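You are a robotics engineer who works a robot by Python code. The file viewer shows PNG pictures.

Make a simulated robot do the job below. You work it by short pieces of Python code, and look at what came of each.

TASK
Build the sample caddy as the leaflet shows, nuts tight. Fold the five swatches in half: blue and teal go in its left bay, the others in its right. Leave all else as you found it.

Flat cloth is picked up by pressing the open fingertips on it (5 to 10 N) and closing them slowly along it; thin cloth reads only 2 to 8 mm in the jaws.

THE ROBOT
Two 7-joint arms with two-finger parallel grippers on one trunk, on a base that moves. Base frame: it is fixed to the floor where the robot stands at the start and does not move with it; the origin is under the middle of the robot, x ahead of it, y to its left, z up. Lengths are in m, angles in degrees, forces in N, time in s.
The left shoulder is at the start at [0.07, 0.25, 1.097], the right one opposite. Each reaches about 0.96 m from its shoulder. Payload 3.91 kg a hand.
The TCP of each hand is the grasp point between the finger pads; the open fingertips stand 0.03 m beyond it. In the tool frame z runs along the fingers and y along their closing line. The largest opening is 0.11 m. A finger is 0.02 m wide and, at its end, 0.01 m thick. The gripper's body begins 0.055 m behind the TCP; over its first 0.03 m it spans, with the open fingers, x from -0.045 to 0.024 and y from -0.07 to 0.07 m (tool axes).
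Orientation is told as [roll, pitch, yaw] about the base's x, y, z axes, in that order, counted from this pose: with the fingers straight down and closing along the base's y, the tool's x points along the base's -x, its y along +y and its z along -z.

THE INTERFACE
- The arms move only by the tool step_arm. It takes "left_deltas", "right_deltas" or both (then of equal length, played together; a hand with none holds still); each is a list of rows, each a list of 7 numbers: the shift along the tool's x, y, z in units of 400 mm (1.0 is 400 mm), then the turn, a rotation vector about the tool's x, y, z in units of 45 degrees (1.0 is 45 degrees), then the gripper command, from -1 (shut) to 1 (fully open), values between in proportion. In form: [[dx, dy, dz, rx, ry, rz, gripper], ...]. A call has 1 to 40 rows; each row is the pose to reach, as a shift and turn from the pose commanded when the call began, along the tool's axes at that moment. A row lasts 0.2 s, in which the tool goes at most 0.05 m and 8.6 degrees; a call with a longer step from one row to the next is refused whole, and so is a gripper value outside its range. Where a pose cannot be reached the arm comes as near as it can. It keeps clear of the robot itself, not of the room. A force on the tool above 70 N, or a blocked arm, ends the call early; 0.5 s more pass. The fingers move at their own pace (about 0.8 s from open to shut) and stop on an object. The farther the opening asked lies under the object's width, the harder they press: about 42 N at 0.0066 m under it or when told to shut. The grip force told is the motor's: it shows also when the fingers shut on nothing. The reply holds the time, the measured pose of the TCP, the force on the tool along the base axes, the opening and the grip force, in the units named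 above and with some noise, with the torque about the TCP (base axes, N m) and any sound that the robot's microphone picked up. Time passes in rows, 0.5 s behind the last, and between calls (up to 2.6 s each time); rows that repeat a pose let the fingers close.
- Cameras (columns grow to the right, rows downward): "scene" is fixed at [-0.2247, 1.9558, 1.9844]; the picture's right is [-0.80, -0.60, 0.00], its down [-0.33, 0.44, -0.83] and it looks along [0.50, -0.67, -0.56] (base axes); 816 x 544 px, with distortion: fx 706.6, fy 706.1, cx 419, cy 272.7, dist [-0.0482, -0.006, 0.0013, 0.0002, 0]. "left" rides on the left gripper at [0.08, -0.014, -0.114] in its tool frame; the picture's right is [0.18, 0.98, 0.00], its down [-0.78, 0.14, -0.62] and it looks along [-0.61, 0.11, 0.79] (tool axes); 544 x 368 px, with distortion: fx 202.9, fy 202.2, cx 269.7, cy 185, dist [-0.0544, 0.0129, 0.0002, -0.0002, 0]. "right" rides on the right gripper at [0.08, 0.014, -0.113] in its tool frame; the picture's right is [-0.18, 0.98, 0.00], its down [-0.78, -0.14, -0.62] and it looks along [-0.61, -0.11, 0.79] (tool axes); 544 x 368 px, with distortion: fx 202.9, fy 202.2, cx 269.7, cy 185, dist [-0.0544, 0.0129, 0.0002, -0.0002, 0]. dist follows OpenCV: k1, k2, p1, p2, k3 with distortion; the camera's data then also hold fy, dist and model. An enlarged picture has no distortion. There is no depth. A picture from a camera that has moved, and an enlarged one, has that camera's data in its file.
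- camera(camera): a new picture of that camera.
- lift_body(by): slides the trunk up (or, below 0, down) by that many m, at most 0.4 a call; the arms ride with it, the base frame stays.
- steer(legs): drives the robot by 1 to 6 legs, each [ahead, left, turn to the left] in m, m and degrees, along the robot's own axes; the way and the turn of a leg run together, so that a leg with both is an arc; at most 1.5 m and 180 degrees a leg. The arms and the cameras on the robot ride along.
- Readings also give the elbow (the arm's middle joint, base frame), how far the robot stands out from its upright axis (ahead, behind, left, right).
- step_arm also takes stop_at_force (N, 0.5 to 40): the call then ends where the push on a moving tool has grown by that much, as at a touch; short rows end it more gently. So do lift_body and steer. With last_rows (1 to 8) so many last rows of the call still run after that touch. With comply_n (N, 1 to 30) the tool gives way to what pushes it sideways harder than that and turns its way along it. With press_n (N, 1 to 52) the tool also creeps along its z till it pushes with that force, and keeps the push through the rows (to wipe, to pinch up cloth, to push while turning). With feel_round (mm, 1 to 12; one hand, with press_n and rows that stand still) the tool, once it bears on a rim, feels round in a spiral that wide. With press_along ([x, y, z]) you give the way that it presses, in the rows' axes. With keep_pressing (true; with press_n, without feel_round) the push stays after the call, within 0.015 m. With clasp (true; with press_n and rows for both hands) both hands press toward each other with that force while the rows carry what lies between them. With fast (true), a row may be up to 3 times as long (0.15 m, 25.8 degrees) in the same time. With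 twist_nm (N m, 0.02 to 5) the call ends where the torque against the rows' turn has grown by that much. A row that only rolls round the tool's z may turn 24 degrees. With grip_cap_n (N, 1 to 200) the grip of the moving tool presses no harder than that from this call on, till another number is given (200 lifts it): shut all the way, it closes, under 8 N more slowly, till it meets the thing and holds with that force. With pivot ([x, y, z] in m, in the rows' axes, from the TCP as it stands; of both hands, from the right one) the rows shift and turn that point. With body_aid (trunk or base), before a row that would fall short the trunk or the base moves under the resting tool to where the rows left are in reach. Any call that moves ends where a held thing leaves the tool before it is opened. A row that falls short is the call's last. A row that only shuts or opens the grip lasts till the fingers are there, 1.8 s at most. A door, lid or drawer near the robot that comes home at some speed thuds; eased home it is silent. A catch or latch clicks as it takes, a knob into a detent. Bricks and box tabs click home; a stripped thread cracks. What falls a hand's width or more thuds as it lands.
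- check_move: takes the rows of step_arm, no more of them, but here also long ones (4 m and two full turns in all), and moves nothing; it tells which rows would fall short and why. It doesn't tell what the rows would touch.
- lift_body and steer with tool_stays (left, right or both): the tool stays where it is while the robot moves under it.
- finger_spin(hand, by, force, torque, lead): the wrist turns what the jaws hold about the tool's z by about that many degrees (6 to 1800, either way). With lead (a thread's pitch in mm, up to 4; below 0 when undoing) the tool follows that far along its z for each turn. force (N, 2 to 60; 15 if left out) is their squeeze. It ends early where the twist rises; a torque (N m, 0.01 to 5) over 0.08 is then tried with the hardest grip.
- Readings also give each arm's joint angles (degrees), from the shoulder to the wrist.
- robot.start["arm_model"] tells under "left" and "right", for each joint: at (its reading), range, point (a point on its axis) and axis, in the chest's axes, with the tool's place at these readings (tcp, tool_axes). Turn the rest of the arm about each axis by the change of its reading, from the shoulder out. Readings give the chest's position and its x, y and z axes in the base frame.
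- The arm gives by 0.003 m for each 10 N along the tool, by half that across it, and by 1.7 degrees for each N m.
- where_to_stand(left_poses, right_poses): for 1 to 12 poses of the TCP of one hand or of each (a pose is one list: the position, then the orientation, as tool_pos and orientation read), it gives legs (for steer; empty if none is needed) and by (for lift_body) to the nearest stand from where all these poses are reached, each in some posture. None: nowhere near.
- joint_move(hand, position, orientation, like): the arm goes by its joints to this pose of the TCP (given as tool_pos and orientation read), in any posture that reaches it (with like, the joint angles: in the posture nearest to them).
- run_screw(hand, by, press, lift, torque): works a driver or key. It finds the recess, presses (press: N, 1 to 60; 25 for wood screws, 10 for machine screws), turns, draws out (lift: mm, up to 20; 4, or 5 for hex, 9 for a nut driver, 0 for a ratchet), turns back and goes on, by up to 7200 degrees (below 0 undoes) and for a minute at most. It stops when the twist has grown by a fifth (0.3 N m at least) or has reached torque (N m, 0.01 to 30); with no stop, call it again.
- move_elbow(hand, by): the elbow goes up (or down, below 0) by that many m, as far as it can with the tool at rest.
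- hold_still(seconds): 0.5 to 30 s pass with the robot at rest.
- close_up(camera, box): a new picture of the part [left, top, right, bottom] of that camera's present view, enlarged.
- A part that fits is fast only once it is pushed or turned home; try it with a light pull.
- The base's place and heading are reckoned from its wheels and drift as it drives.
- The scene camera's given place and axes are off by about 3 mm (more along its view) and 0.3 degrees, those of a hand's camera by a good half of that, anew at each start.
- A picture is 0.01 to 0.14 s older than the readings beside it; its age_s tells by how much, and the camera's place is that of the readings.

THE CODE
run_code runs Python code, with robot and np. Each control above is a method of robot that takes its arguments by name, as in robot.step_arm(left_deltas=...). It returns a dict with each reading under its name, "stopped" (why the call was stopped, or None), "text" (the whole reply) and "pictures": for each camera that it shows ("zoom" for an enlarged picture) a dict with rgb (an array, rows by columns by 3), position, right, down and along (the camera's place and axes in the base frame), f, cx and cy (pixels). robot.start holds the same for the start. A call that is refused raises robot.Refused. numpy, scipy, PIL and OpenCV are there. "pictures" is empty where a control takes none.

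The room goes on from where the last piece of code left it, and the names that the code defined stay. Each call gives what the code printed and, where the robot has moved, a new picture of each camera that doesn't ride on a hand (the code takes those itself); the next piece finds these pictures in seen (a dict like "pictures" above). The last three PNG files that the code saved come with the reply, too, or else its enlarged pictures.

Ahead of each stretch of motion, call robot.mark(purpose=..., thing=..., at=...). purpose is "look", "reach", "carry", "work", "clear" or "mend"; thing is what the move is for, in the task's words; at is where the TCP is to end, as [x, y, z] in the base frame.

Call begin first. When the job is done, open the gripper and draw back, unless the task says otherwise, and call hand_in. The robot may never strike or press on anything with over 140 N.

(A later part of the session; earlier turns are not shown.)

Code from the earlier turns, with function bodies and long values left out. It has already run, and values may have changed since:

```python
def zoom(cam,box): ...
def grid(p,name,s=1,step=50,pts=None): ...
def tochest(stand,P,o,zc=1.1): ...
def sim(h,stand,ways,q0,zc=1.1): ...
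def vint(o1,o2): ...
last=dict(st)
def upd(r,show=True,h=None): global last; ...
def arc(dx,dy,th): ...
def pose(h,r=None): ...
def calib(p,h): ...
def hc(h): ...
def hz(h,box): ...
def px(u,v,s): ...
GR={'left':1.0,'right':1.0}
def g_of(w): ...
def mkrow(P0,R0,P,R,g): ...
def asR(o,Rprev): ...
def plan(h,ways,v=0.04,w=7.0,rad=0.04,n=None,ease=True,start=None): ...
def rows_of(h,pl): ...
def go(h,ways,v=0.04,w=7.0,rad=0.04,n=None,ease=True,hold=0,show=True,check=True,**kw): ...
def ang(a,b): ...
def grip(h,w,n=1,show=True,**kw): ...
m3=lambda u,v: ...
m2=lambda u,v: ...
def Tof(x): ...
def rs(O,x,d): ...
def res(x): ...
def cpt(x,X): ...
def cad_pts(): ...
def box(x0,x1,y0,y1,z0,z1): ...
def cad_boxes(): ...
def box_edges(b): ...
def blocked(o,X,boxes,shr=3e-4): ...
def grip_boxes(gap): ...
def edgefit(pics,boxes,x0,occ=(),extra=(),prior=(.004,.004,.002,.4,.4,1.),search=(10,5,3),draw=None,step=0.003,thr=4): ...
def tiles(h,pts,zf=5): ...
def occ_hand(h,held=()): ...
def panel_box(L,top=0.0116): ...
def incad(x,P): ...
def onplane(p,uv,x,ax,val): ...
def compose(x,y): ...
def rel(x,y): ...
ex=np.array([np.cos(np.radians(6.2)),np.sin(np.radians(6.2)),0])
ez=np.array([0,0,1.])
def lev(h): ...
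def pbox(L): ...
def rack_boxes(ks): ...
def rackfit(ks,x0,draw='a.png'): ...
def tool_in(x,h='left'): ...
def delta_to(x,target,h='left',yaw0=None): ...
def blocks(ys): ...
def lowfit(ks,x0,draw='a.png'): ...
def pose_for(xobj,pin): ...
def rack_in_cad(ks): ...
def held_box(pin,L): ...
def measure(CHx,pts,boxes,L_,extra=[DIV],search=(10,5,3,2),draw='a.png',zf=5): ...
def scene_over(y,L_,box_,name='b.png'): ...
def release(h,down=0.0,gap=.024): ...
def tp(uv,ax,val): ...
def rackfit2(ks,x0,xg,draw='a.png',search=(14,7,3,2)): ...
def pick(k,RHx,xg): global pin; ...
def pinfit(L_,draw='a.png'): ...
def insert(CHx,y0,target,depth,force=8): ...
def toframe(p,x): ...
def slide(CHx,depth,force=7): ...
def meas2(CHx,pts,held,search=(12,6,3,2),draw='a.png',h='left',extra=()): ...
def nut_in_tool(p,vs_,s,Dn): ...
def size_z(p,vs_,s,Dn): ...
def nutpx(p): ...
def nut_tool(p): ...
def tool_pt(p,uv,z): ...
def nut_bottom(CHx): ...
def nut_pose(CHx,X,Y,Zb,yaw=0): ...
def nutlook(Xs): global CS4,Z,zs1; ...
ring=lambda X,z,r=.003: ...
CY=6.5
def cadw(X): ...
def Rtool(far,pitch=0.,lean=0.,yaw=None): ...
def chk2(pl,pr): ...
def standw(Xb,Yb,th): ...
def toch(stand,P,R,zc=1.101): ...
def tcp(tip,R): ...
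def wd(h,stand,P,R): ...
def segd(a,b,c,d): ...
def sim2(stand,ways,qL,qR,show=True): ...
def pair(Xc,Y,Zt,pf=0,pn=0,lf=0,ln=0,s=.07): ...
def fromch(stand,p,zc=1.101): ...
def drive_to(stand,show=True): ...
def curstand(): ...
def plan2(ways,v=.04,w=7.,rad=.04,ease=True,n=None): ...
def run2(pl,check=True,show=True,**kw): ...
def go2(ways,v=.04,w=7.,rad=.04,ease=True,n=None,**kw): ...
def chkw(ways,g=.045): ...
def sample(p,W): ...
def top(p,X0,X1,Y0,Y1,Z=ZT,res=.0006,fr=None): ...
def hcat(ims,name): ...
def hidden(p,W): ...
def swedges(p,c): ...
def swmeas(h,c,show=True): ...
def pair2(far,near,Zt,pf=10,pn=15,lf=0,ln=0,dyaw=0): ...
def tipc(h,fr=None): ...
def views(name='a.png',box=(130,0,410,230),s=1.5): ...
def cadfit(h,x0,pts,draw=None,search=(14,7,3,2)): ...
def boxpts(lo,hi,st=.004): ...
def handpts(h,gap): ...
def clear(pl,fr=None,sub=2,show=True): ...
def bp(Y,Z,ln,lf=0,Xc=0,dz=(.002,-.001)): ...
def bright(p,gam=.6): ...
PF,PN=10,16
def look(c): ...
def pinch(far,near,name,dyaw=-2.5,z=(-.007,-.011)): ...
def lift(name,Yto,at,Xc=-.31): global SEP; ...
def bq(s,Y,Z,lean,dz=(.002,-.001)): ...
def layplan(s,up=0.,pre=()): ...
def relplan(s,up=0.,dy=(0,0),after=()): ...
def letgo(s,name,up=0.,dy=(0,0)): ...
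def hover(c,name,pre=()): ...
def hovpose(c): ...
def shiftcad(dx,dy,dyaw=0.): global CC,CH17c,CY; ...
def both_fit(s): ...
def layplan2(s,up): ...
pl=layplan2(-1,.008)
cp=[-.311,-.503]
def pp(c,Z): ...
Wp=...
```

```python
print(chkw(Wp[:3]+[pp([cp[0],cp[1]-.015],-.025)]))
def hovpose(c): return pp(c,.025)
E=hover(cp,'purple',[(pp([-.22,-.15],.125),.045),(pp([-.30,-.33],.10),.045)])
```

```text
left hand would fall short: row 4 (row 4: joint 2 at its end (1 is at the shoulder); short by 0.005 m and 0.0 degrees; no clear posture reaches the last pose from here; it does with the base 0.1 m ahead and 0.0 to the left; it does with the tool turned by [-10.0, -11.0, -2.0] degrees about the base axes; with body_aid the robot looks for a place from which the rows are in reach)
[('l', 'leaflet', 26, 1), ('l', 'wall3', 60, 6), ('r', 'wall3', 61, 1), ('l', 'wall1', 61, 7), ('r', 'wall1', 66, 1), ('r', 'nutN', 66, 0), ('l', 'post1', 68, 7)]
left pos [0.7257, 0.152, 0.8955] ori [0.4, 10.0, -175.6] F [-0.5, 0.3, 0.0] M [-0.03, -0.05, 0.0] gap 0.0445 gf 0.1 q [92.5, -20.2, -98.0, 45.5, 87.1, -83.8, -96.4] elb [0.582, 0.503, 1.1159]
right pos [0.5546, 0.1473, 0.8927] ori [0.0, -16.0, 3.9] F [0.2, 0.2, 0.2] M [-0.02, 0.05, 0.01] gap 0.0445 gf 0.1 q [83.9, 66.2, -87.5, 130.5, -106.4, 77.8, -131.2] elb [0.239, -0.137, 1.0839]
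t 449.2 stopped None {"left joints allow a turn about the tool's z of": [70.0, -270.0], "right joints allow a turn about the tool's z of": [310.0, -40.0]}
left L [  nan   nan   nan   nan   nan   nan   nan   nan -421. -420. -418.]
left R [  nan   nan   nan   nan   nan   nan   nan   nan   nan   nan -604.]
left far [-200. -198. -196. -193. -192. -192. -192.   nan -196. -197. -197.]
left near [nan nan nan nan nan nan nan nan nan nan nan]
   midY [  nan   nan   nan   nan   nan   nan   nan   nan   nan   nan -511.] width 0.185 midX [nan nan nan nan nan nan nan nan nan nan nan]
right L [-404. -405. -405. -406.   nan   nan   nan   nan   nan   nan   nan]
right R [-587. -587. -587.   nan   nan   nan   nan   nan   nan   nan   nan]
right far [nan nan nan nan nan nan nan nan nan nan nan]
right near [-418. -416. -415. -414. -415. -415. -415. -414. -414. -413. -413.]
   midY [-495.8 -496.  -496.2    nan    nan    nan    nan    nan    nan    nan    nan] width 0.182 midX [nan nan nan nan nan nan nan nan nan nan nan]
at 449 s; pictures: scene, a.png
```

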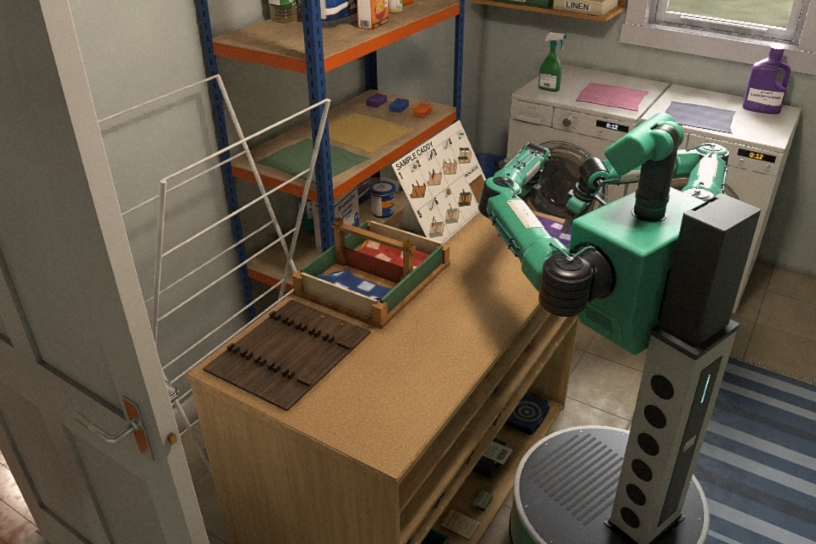

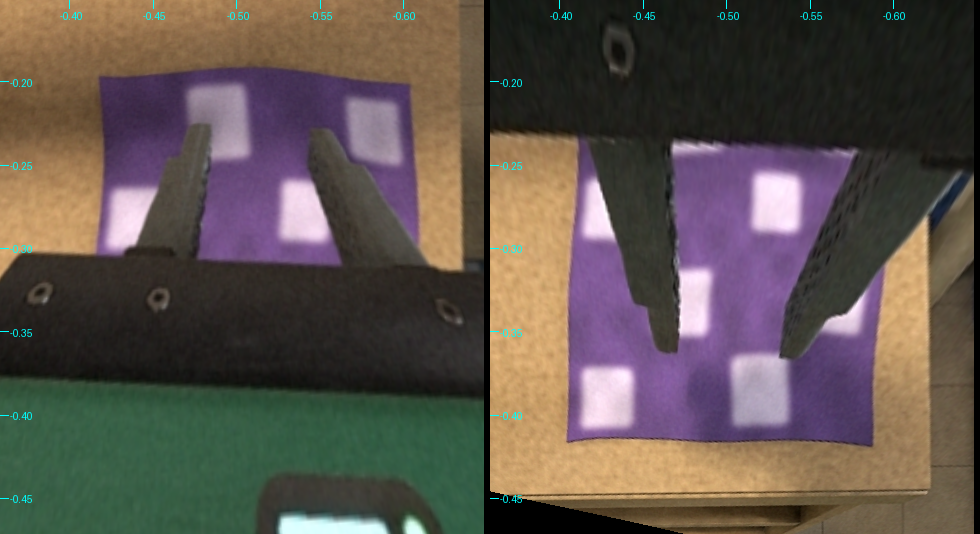

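```python
pinch((-.221,-.5055),(-.379,-.491),'purple')
```

```text
left pos [0.7273, 0.1561, 0.8547] ori [0.3, 9.8, -176.0] F [-0.6, 0.4, 2.2] M [0.01, 0.02, 0.02] gap 0.0101 gf 0.7 q [88.6, -19.8, -99.0, 45.3, 84.4, -81.6, -96.7] elb [0.5829, 0.5051, 1.0898]
right pos [0.5678, 0.1532, 0.8515] ori [0.0, -16.1, 4.5] F [0.4, -0.2, 1.0] M [0.01, 0.03, 0.01] gap 0.0095 gf 0.2 q [79.5, 63.5, -89.5, 127.7, -111.9, 74.3, -130.8] elb [0.255, -0.1318, 1.067]
t 454.7 stopped stopped in row 12 (left hand): the held thing left the tool; the commanded pose is now the measured one {'left_mean force': [-0.63, -1.03, 5.74], 'right_mean force': [-0.07, 0.9, 6.16], "left joints allow a turn about the tool's z of": [70.0, -270.0], "right joints allow a turn about the tool's z of": [310.0, -40.0], 'stopped in row 12 (left hand)': 'the held thing left the tool; the commanded pose is now the measured one'}
[-0.2199 -0.5062 -0.0133] [-0.3754 -0.4904 -0.0157]
at 455 s; pictures: scene, b.png, a.png
```

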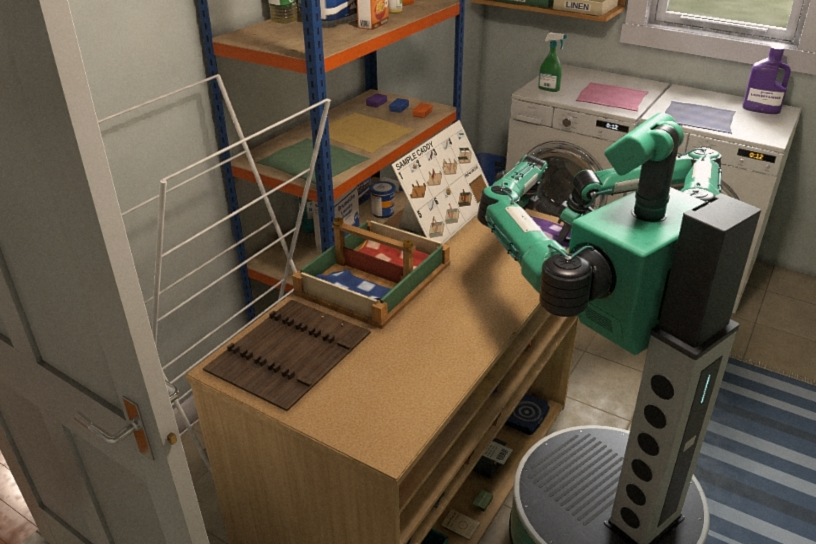

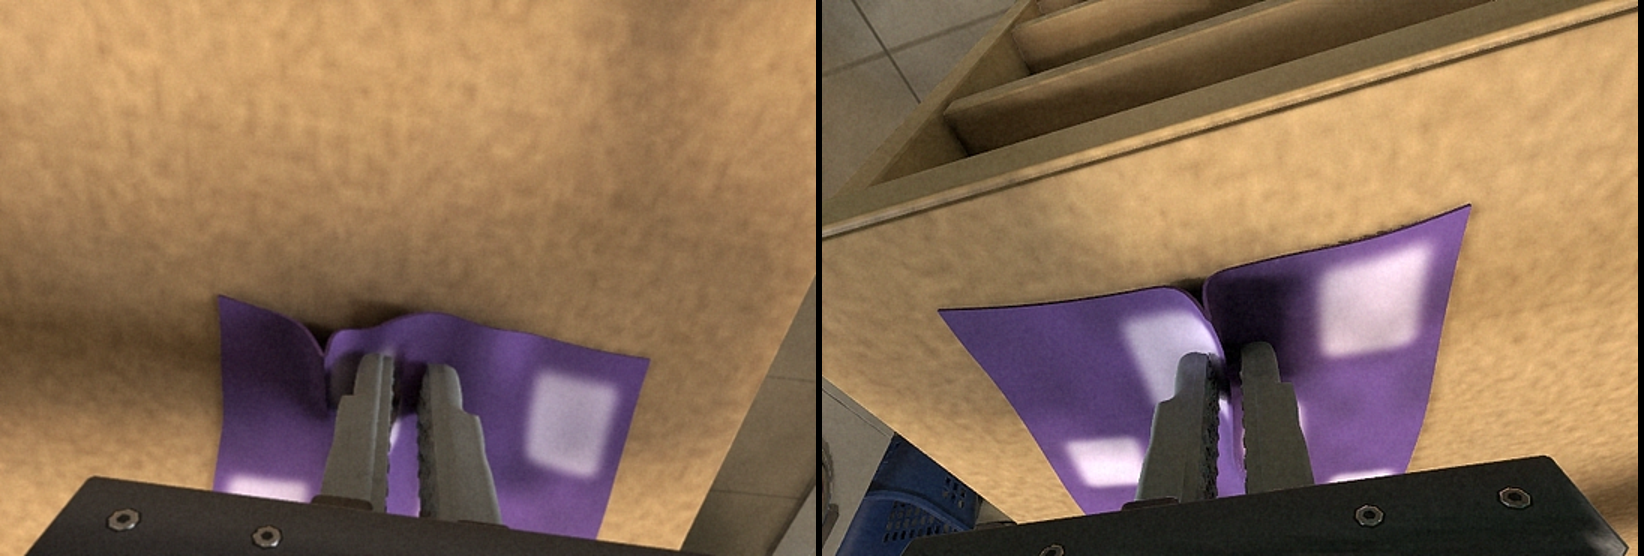

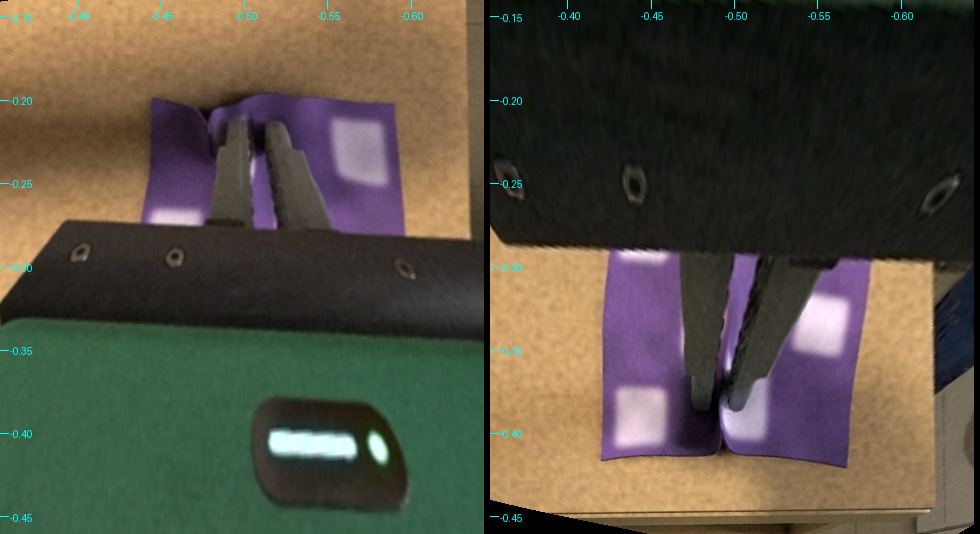

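```python
GR['left']=g_of(.010); GR['right']=g_of(.010)
za=bright(hz('left',[190,100,370,222])); grid(za,'a.png',2.4)
top(bright(hz('left',[190,100,370,222])),-.30,-.17,-.61,-.42,Z=-.014,res=.00016).save('b.png')
print(last['left_moment'],last['left_contact_force'])
```

```text
[0.01, 0.02, 0.02] [-0.6, 0.4, 2.2]
at 455 s; pictures: a.png, b.png
```

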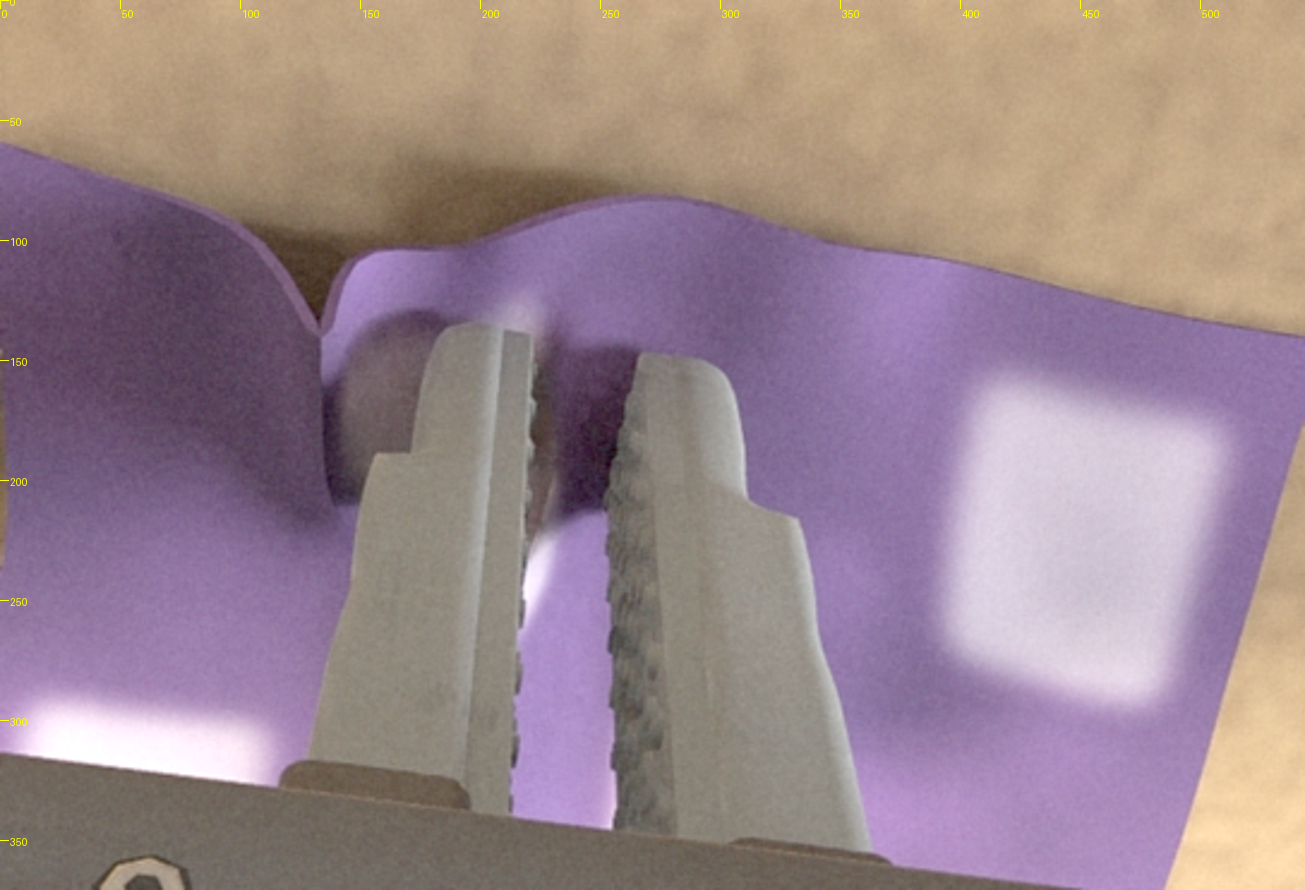

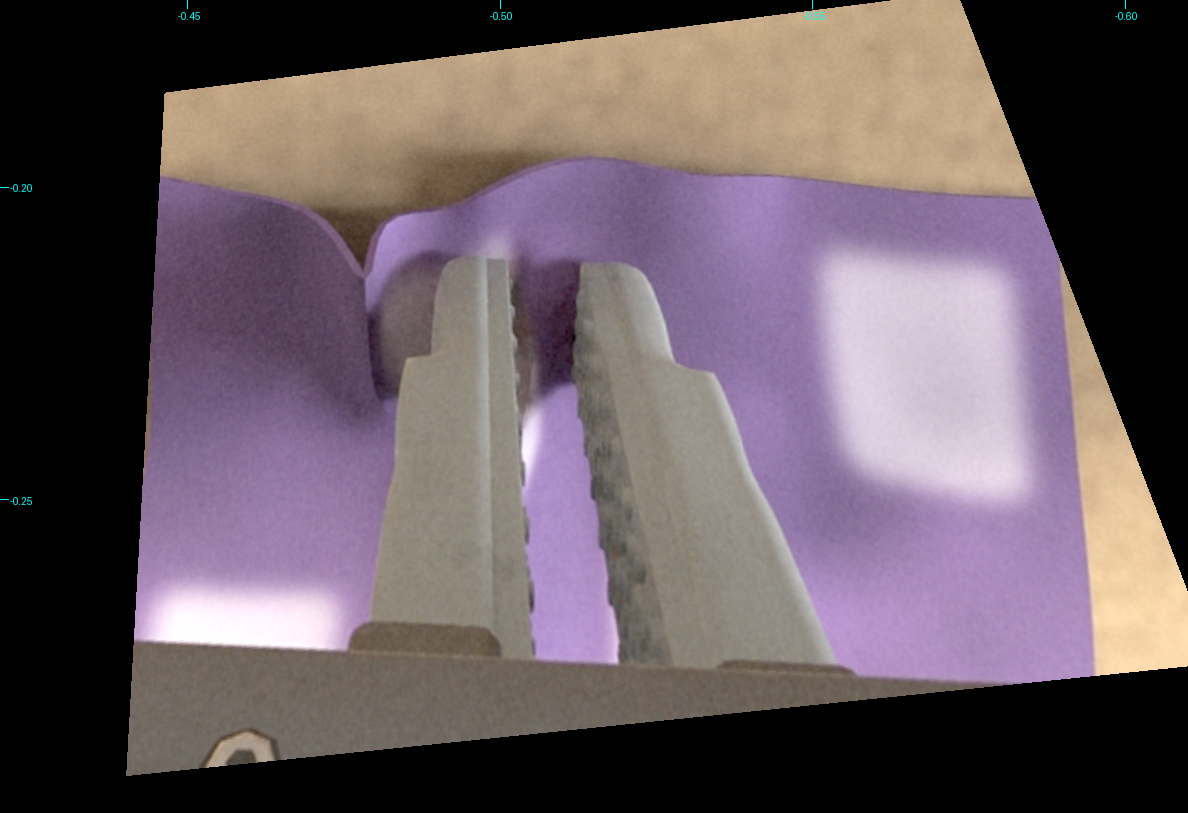

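```python
robot.mark(purpose='mend',thing='purple swatch',at=pose('left')[0].tolist())
rows=[[0,0,0,0,0,0,g_of(w)] for w in (.010,.017,.024,.031,.038,.046)]
r=robot.step_arm(left_deltas=rows,right_deltas=rows,press_n=6); upd(r); GR['left']=GR['right']=g_of(.046)
print(tipc('left'),tipc('right'))
views('b.png'); E=look(cp)
```

```text
left pos [0.728, 0.1558, 0.8545] ori [0.4, 9.8, -176.1] F [0.1, -1.1, 6.4] M [-0.05, 0.01, 0.02] gap 0.0454 gf 0.0 q [88.4, -19.9, -98.9, 44.9, 84.3, -81.5, -97.0] elb [0.5829, 0.5051, 1.0898]
right pos [0.568, 0.1524, 0.8517] ori [-0.1, -16.2, 4.4] F [-0.4, -2.4, 6.6] M [0.01, 0.1, 0.02] gap 0.0454 gf 0.1 q [79.4, 63.5, -89.4, 127.6, -112.0, 74.2, -130.9] elb [0.2538, -0.132, 1.067]
t 456.4 stopped None {'left_mean force': [-0.67, 0.63, 4.86], 'right_mean force': [0.12, -1.91, 5.5], "left joints allow a turn about the tool's z of": [70.0, -270.0], "right joints allow a turn about the tool's z of": [310.0, -40.0]}
[-0.2192 -0.5066 -0.0135] [-0.3752 -0.4913 -0.0155]
left L [nan nan nan nan nan nan nan nan nan nan nan]
left R [  nan   nan   nan   nan   nan   nan   nan   nan   nan -595. -593.]
left far [-203. -202.   nan   nan -198. -197.   nan   nan   nan -197.   nan]
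left near [nan nan nan nan nan nan nan nan nan nan nan]
code119:40: RuntimeWarning: Mean of empty slice
  print('   midY',np.round(my*1000,1),'width %.3f'%np.nanmean(e['L']-e['R']),'midX',np.round(mx*1000,1))
   midY [nan nan nan nan nan nan nan nan nan nan nan] width nan midX [nan nan nan nan nan nan nan nan nan nan nan]
right L [-408. -410. -410.   nan   nan   nan   nan   nan   nan   nan   nan]
right R [nan nan nan nan nan nan nan nan nan nan nan]
right far [nan nan nan nan nan nan nan nan nan nan nan]
right near [  nan -420. -417. -415. -413. -412.   nan -412. -413. -413. -414.]
   midY [nan nan nan nan nan nan nan nan nan nan nan] width nan midX [nan nan nan nan nan nan nan nan nan nan nan]
at 456 s; pictures: scene, b.png, a.png
```

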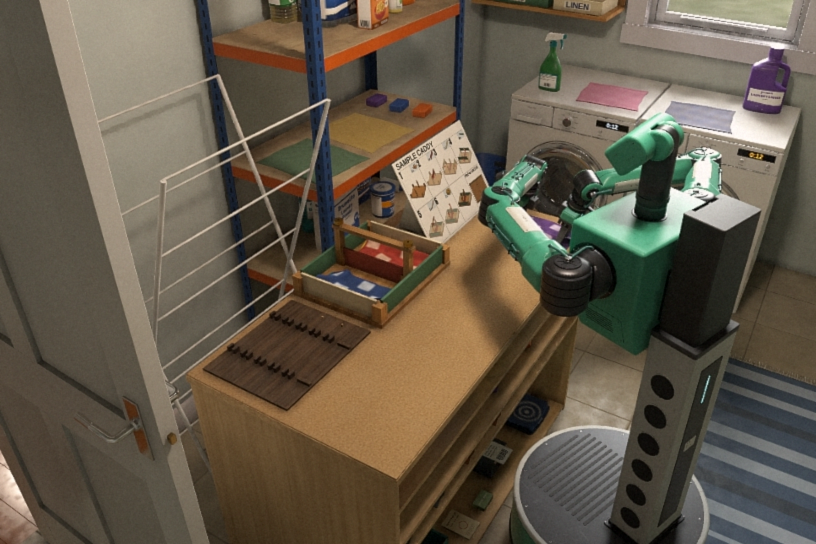

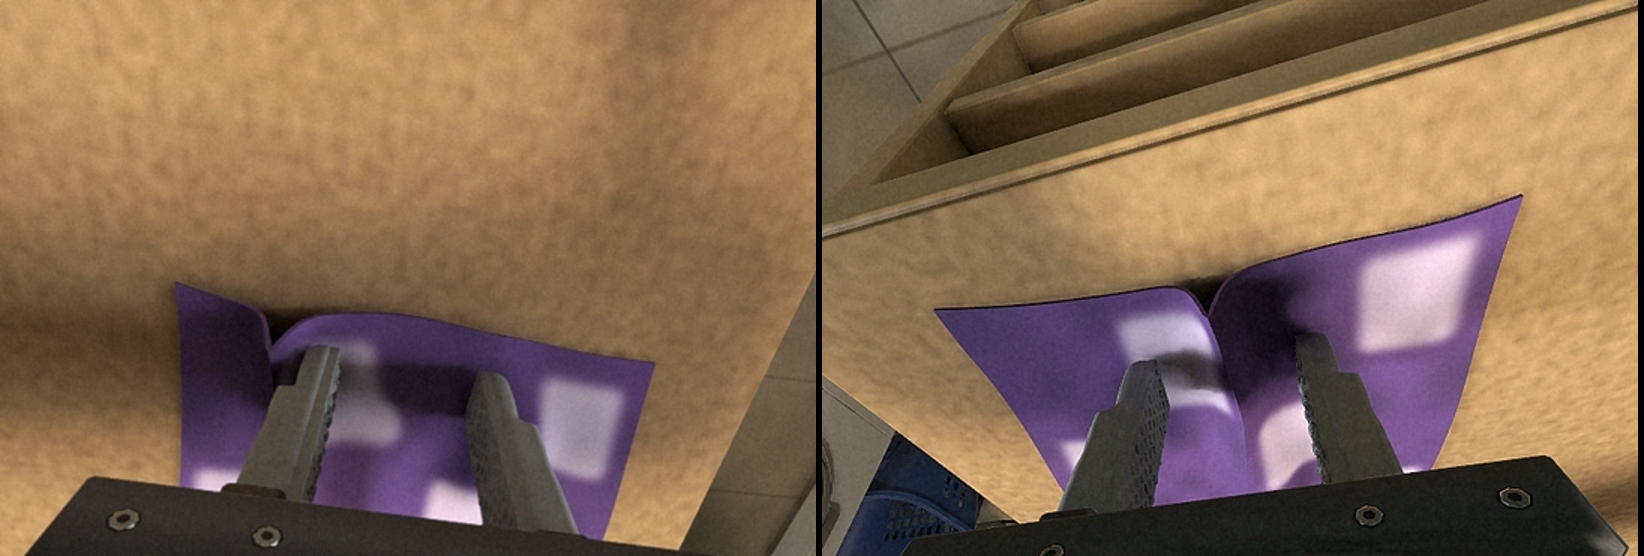

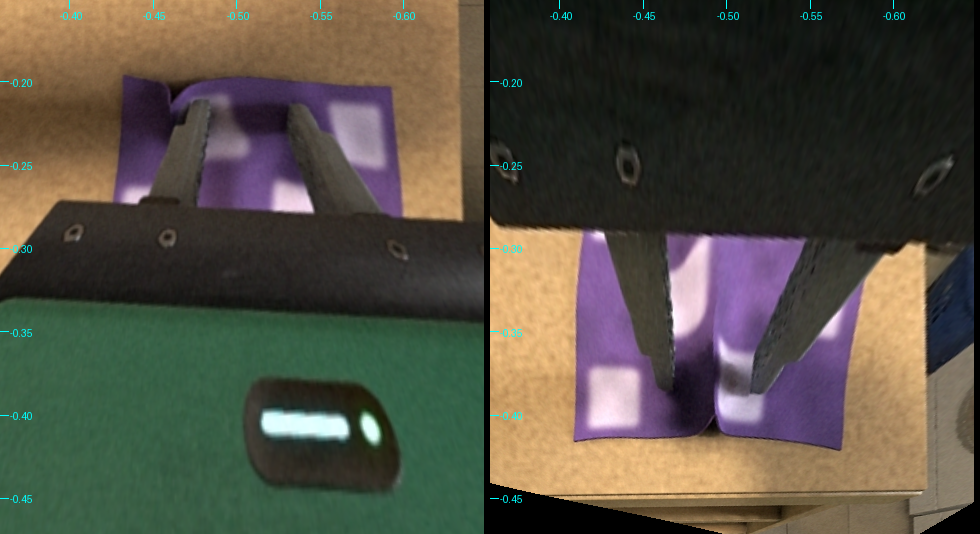

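```python
P,R=pose('left'); T=P+ez*.04-ex*.02
robot.mark(purpose='mend',thing='purple swatch',at=T.tolist())
go('left',[(P+ez*.025-ex*.003,None,None),(T,None,None)],v=.02,rad=.01)
pL=bright(hz('left',[150,40,400,230])); pR=bright(hz('right',[150,60,400,230]))
hcat([top(pL,-.44,-.17,-.63,-.39,Z=-.014,res=.0003),top(pR,-.44,-.17,-.63,-.39,Z=-.018,res=.0003)],'a.png')
grid(pL,'b.png',2.2)
```

```text
left pos [0.708, 0.1539, 0.8919] ori [0.3, 9.8, -176.1] F [-0.5, 0.2, 0.0] M [-0.02, -0.04, 0.02] gap 0.0457 gf 0.1 q [91.5, -18.9, -96.4, 50.0, 84.8, -84.8, -93.5] elb [0.5872, 0.5101, 1.11]
t 457.8 stopped None {"left joints allow a turn about the tool's z of": [70.0, -270.0]}
at 458 s; pictures: scene, a.png, b.png
```

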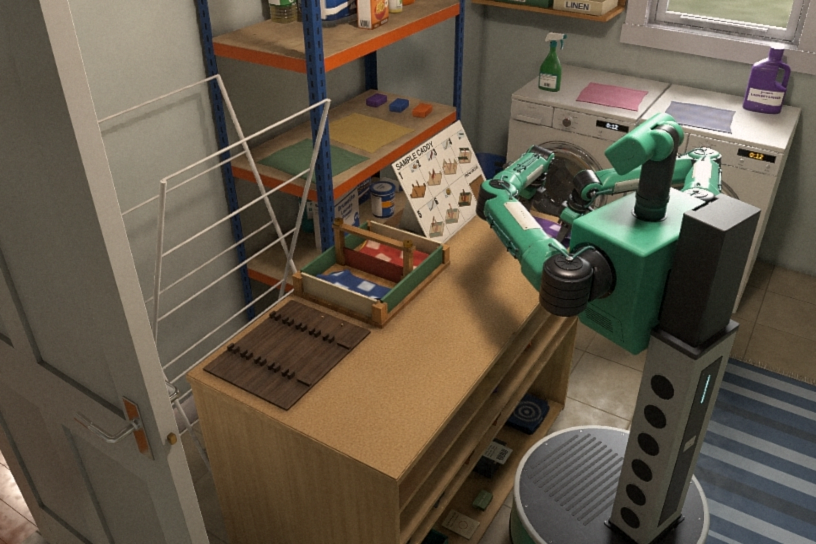

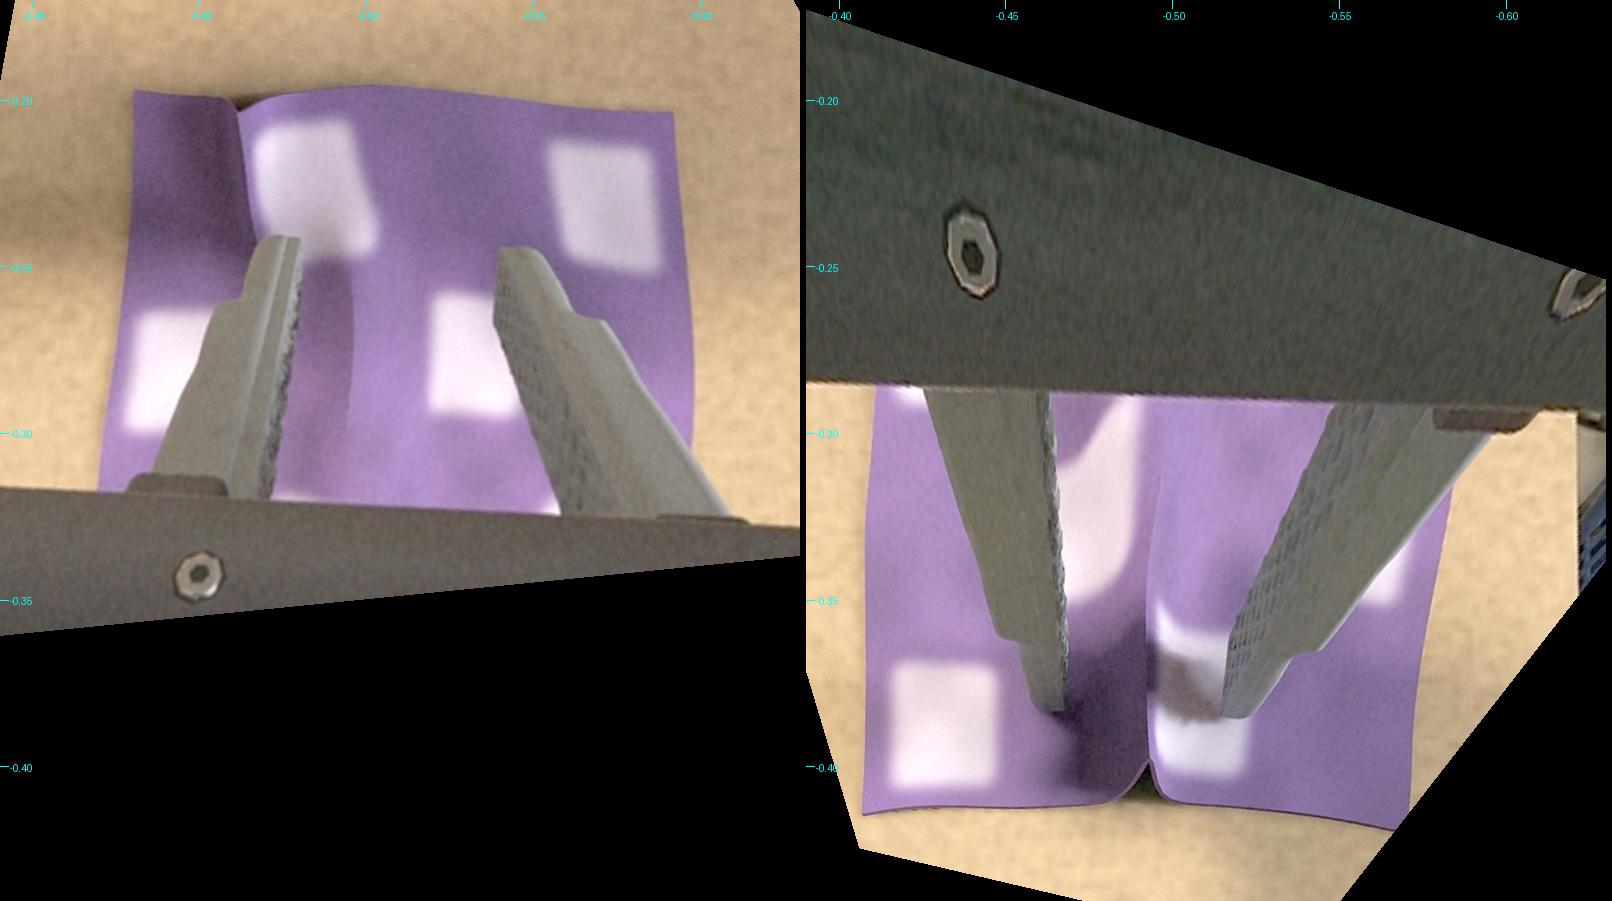

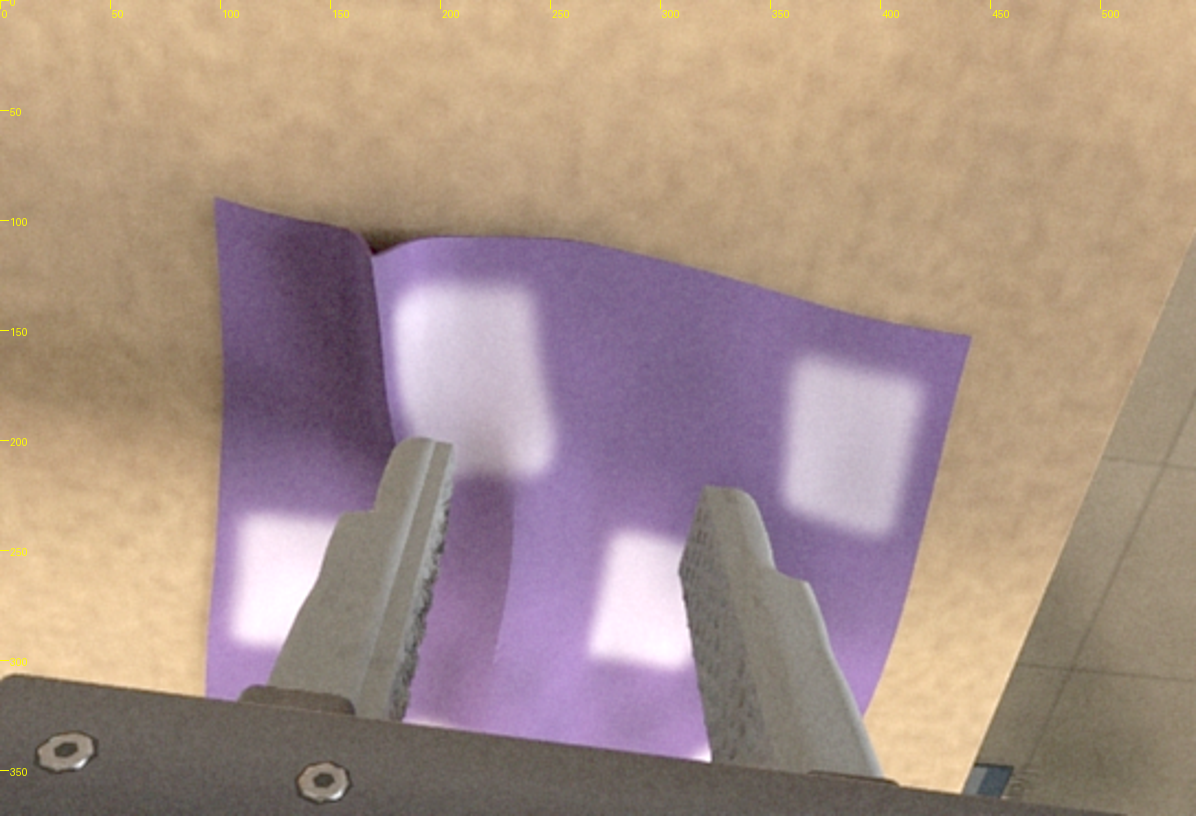

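```python
Rf=Rtool(1,PF,0,CY-2.5)
T=tcp([-.221,-.4625,-.009],Rf)
robot.mark(purpose='mend',thing='purple swatch',at=T.tolist())
go('left',[(tcp([-.222,-.4625,.02],Rf),Rf,.029),(T,Rf,.029)],v=.02,rad=.01)
rows=[[0,0,0,0,0,0,g_of(w)] for w in (.029,)*4+(.036,.043,.050,.057,.064)]
r=robot.step_arm(left_deltas=rows,press_n=9); upd(r); GR['left']=g_of(.064)
print(tipc('left'),tipc('right'))
def plan_views():
    global pL,pR
    pL=bright(hz('left',[130,40,420,230])); pR=bright(hz('right',[130,60,420,230]))
    hcat([top(pL,-.44,-.17,-.63,-.39,Z=-.014,res=.0003),top(pR,-.44,-.17,-.63,-.39,Z=-.018,res=.0003)],'a.png')
plan_views()
```

```text
left pos [0.7213, 0.1996, 0.8592] ori [0.2, 10.2, -175.6] F [-0.2, -0.2, 0.5] M [0.03, -0.01, 0.03] gap 0.0308 gf 0.0 q [90.0, -11.4, -98.9, 60.0, 83.3, -82.2, -90.0] elb [0.614, 0.5559, 1.099]
t 459.6 stopped None {"left joints allow a turn about the tool's z of": [80.0, -270.0]}
left pos [0.7215, 0.1992, 0.8554] ori [0.4, 10.3, -175.7] F [0.5, -2.1, 9.5] M [0.14, 0.04, 0.02] gap 0.0634 gf 0.0 q [89.5, -11.4, -98.8, 59.8, 82.8, -81.8, -90.2] elb [0.614, 0.5561, 1.096]
right pos [0.5677, 0.1528, 0.8517] ori [-0.1, -16.3, 4.4] F [0.9, -2.4, 6.1] M [0.01, 0.03, -0.01] gap 0.0455 gf 0.1 q [79.4, 63.6, -89.4, 127.7, -112.0, 74.2, -130.8] elb [0.2538, -0.132, 1.066]
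t 461.7 stopped None {'left_mean force': [-0.24, -0.7, 7.7], 'right_mean force': [0.96, -2.34, 5.71], "left joints allow a turn about the tool's z of": [80.0, -270.0]}
[-0.2203 -0.4628 -0.0125] [-0.3754 -0.4909 -0.0155]
at 462 s; pictures: scene, a.png
```

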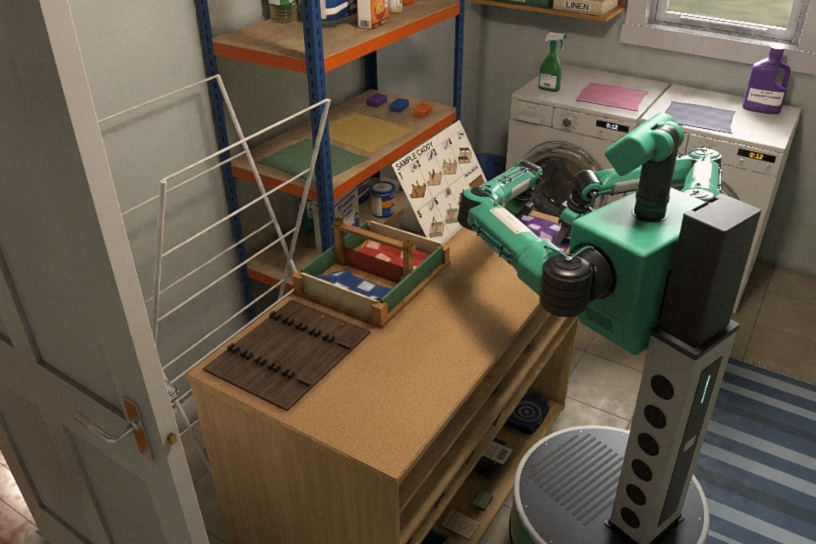

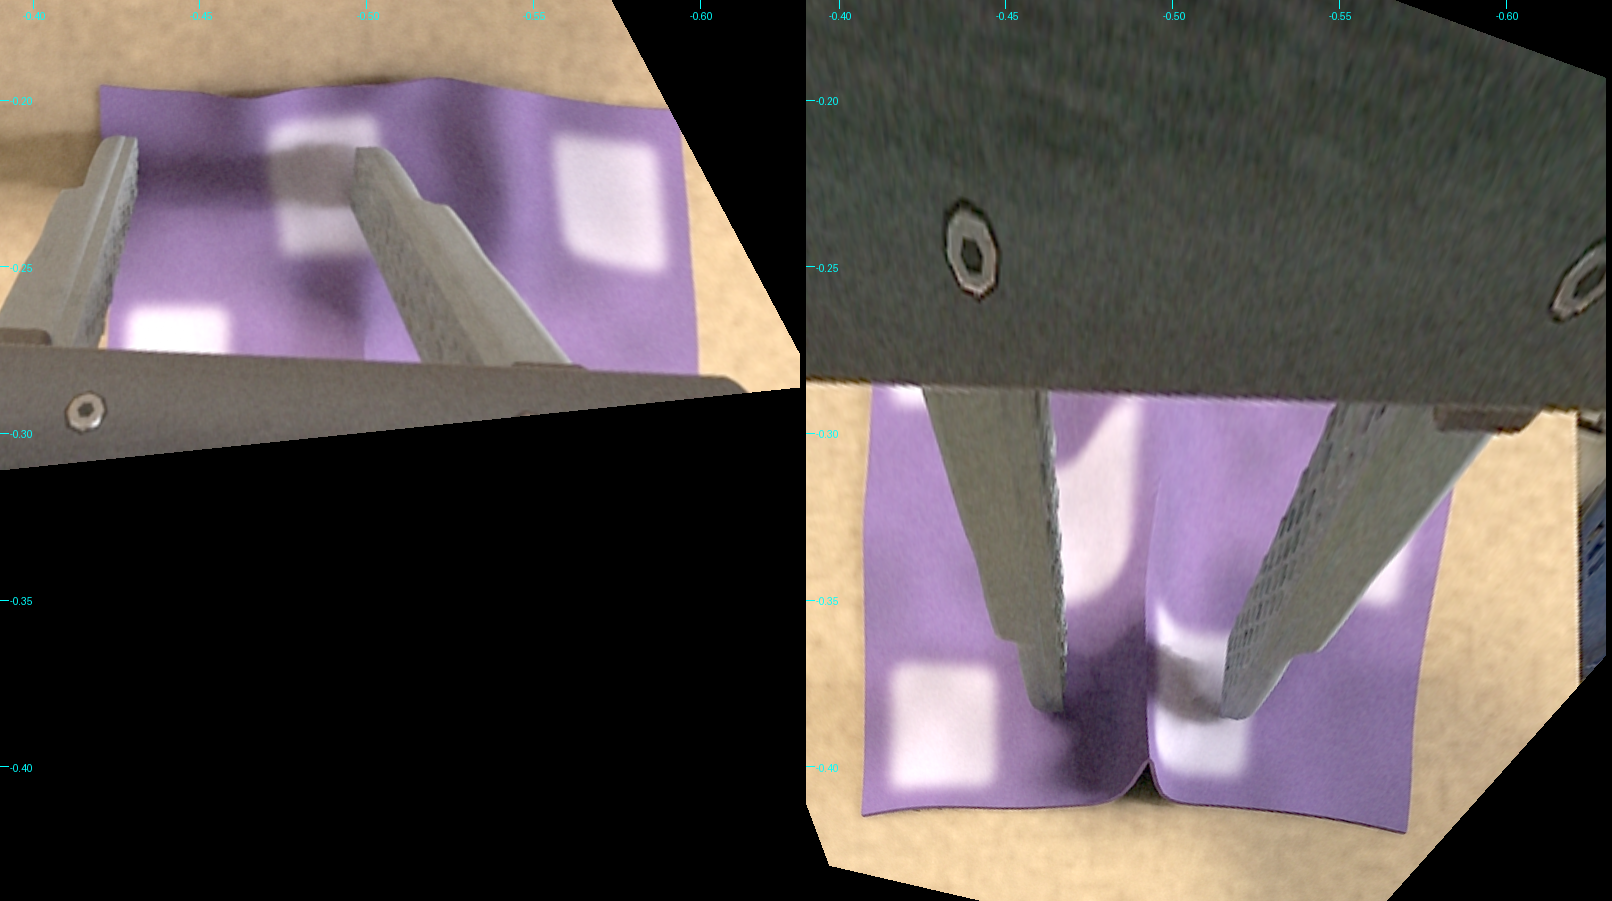

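```python
T=tcp([-.228,-.507,.018],Rf)
robot.mark(purpose='mend',thing='purple swatch',at=T.tolist())
go('left',[(tcp([-.221,-.463,.015],Rf),Rf,None),(T,Rf,.052)],v=.02,rad=.012)
plan_views(); grid(pL,'b.png',2.2)
```

```text
left pos [0.7203, 0.1546, 0.8815] ori [-0.4, 10.0, -175.8] F [-0.1, 0.1, 0.0] M [-0.01, -0.01, 0.01] gap 0.052 gf 0.1 q [90.2, -19.9, -96.4, 46.4, 83.8, -84.9, -95.7] elb [0.5831, 0.505, 1.101]
t 463.4 stopped None {"left joints allow a turn about the tool's z of": [70.0, -270.0]}
at 463 s; pictures: scene, a.png, b.png
```

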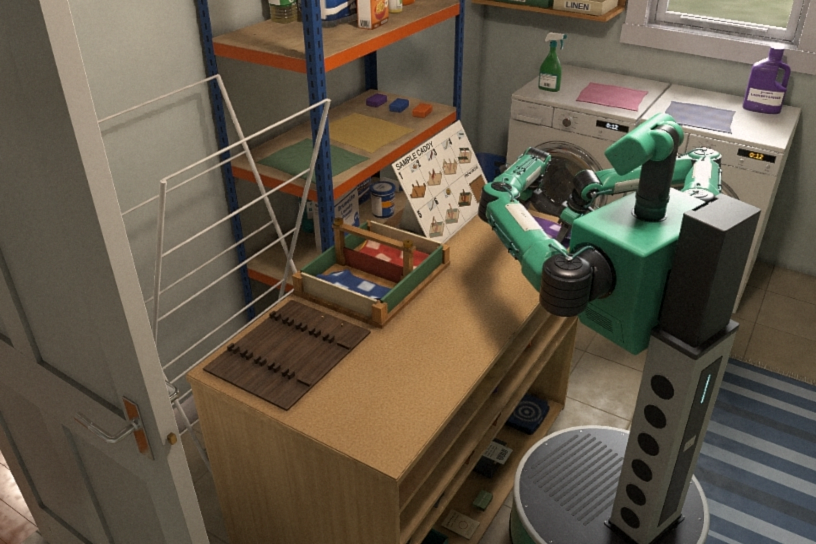

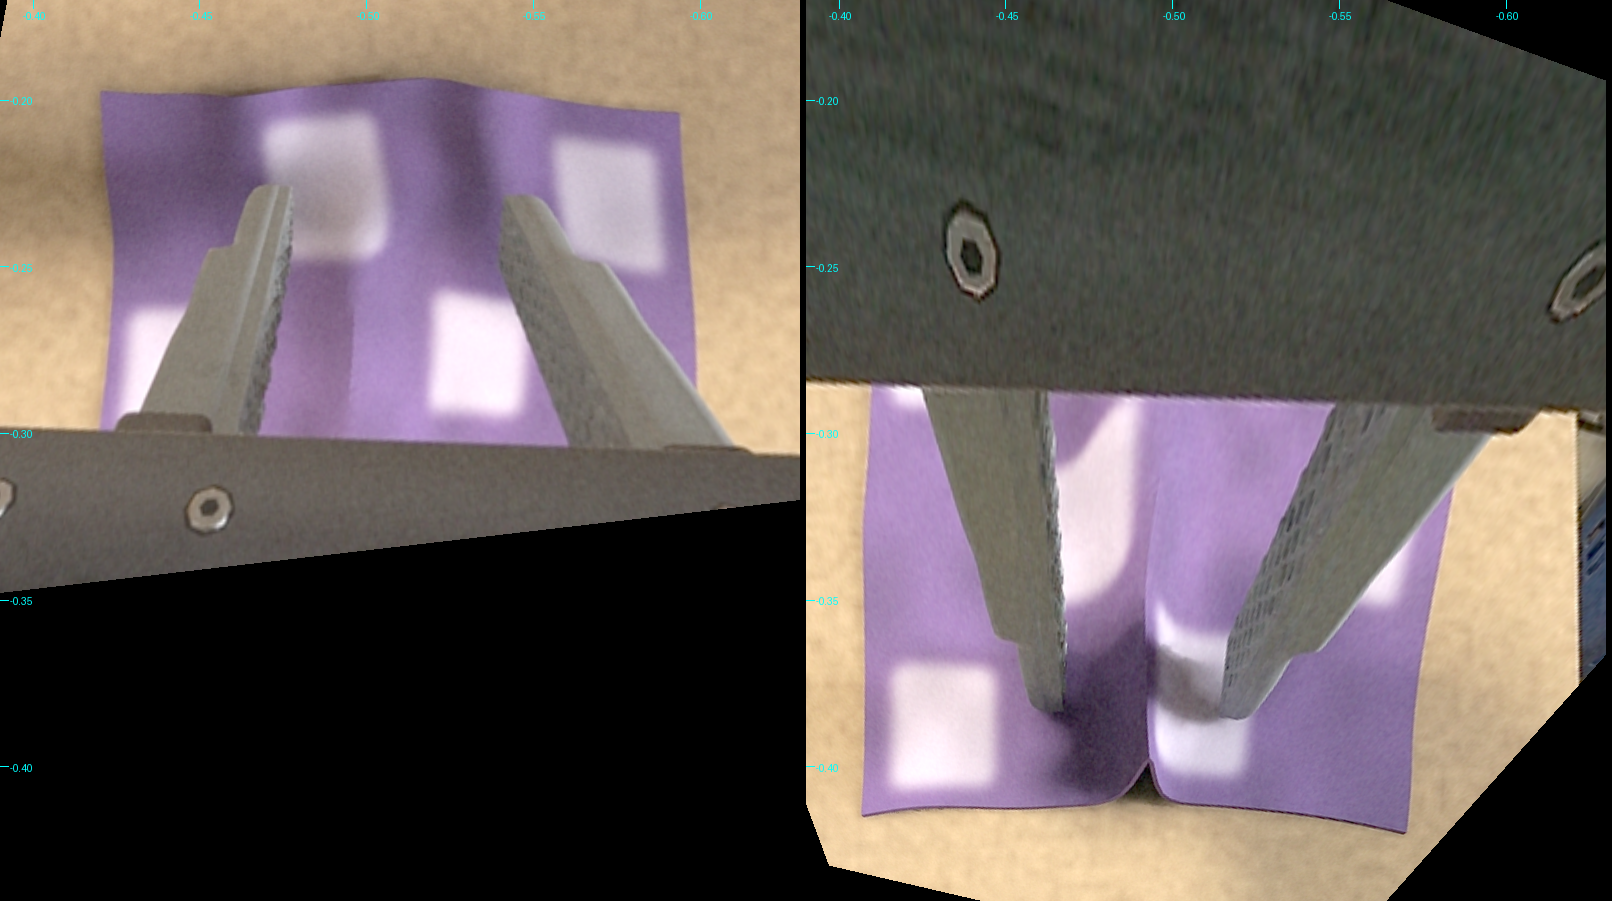

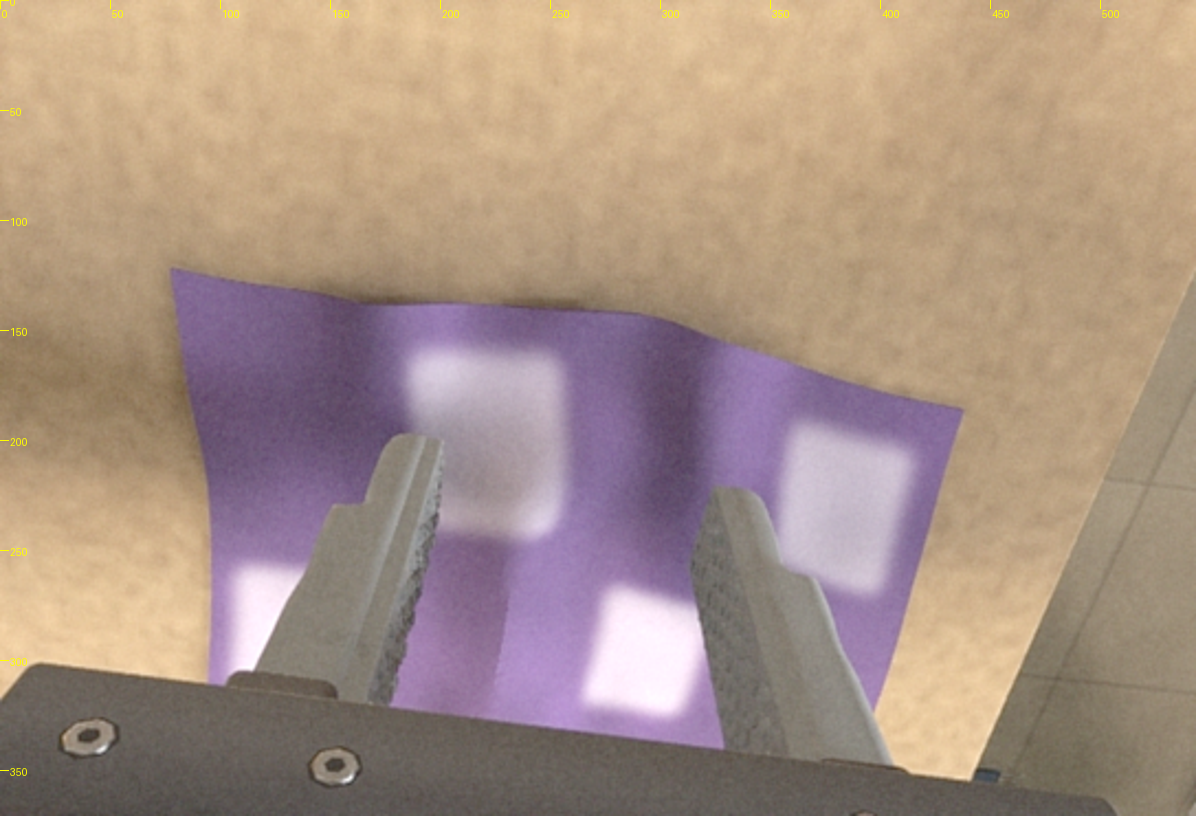

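```python
print('free',last['left_contact_force'],last['left_moment'])
T=tcp([-.245,-.508,-.009],Rf)
robot.mark(purpose='mend',thing='purple swatch',at=T.tolist())
go('left',[(tcp([-.244,-.508,.010],Rf),Rf,.048),(T,Rf,.048)],v=.02,rad=.01)
r=robot.step_arm(left_deltas=[[0,0,0,0,0,0,g_of(.048)]]*4,press_n=8); upd(r); GR['left']=g_of(.048)
plan_views()
```

```text
free [-0.1, 0.1, 0.0] [-0.01, -0.01, 0.01]
left pos [0.7027, 0.1511, 0.8597] ori [0.1, 9.8, -175.7] F [-0.3, 0.6, 0.0] M [-0.06, -0.03, 0.01] gap 0.0481 gf 0.0 q [89.1, -19.8, -98.4, 49.3, 83.9, -82.8, -92.4] elb [0.5842, 0.5059, 1.0939]
t 464.5 stopped None {"left joints allow a turn about the tool's z of": [70.0, -270.0]}
left pos [0.7028, 0.1507, 0.8548] ori [0.3, 9.9, -175.7] F [-0.4, 0.3, 7.5] M [-0.07, -0.02, 0.02] gap 0.0481 gf 0.2 q [88.5, -19.9, -98.5, 48.9, 83.5, -82.3, -92.6] elb [0.5832, 0.5049, 1.0901]
right pos [0.5677, 0.1528, 0.8517] ori [-0.1, -16.3, 4.4] F [0.7, -2.8, 6.7] M [0.01, 0.06, 0.0] gap 0.0455 gf 0.1 q [79.3, 63.5, -89.4, 127.7, -112.1, 74.2, -130.8] elb [0.2538, -0.132, 1.066]
t 465.6 stopped None {'left_mean force': [-0.62, 0.41, 4.56], 'right_mean force': [0.8, -2.35, 5.61], "left joints allow a turn about the tool's z of": [70.0, -270.0]}
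at 466 s; pictures: scene, a.png
```

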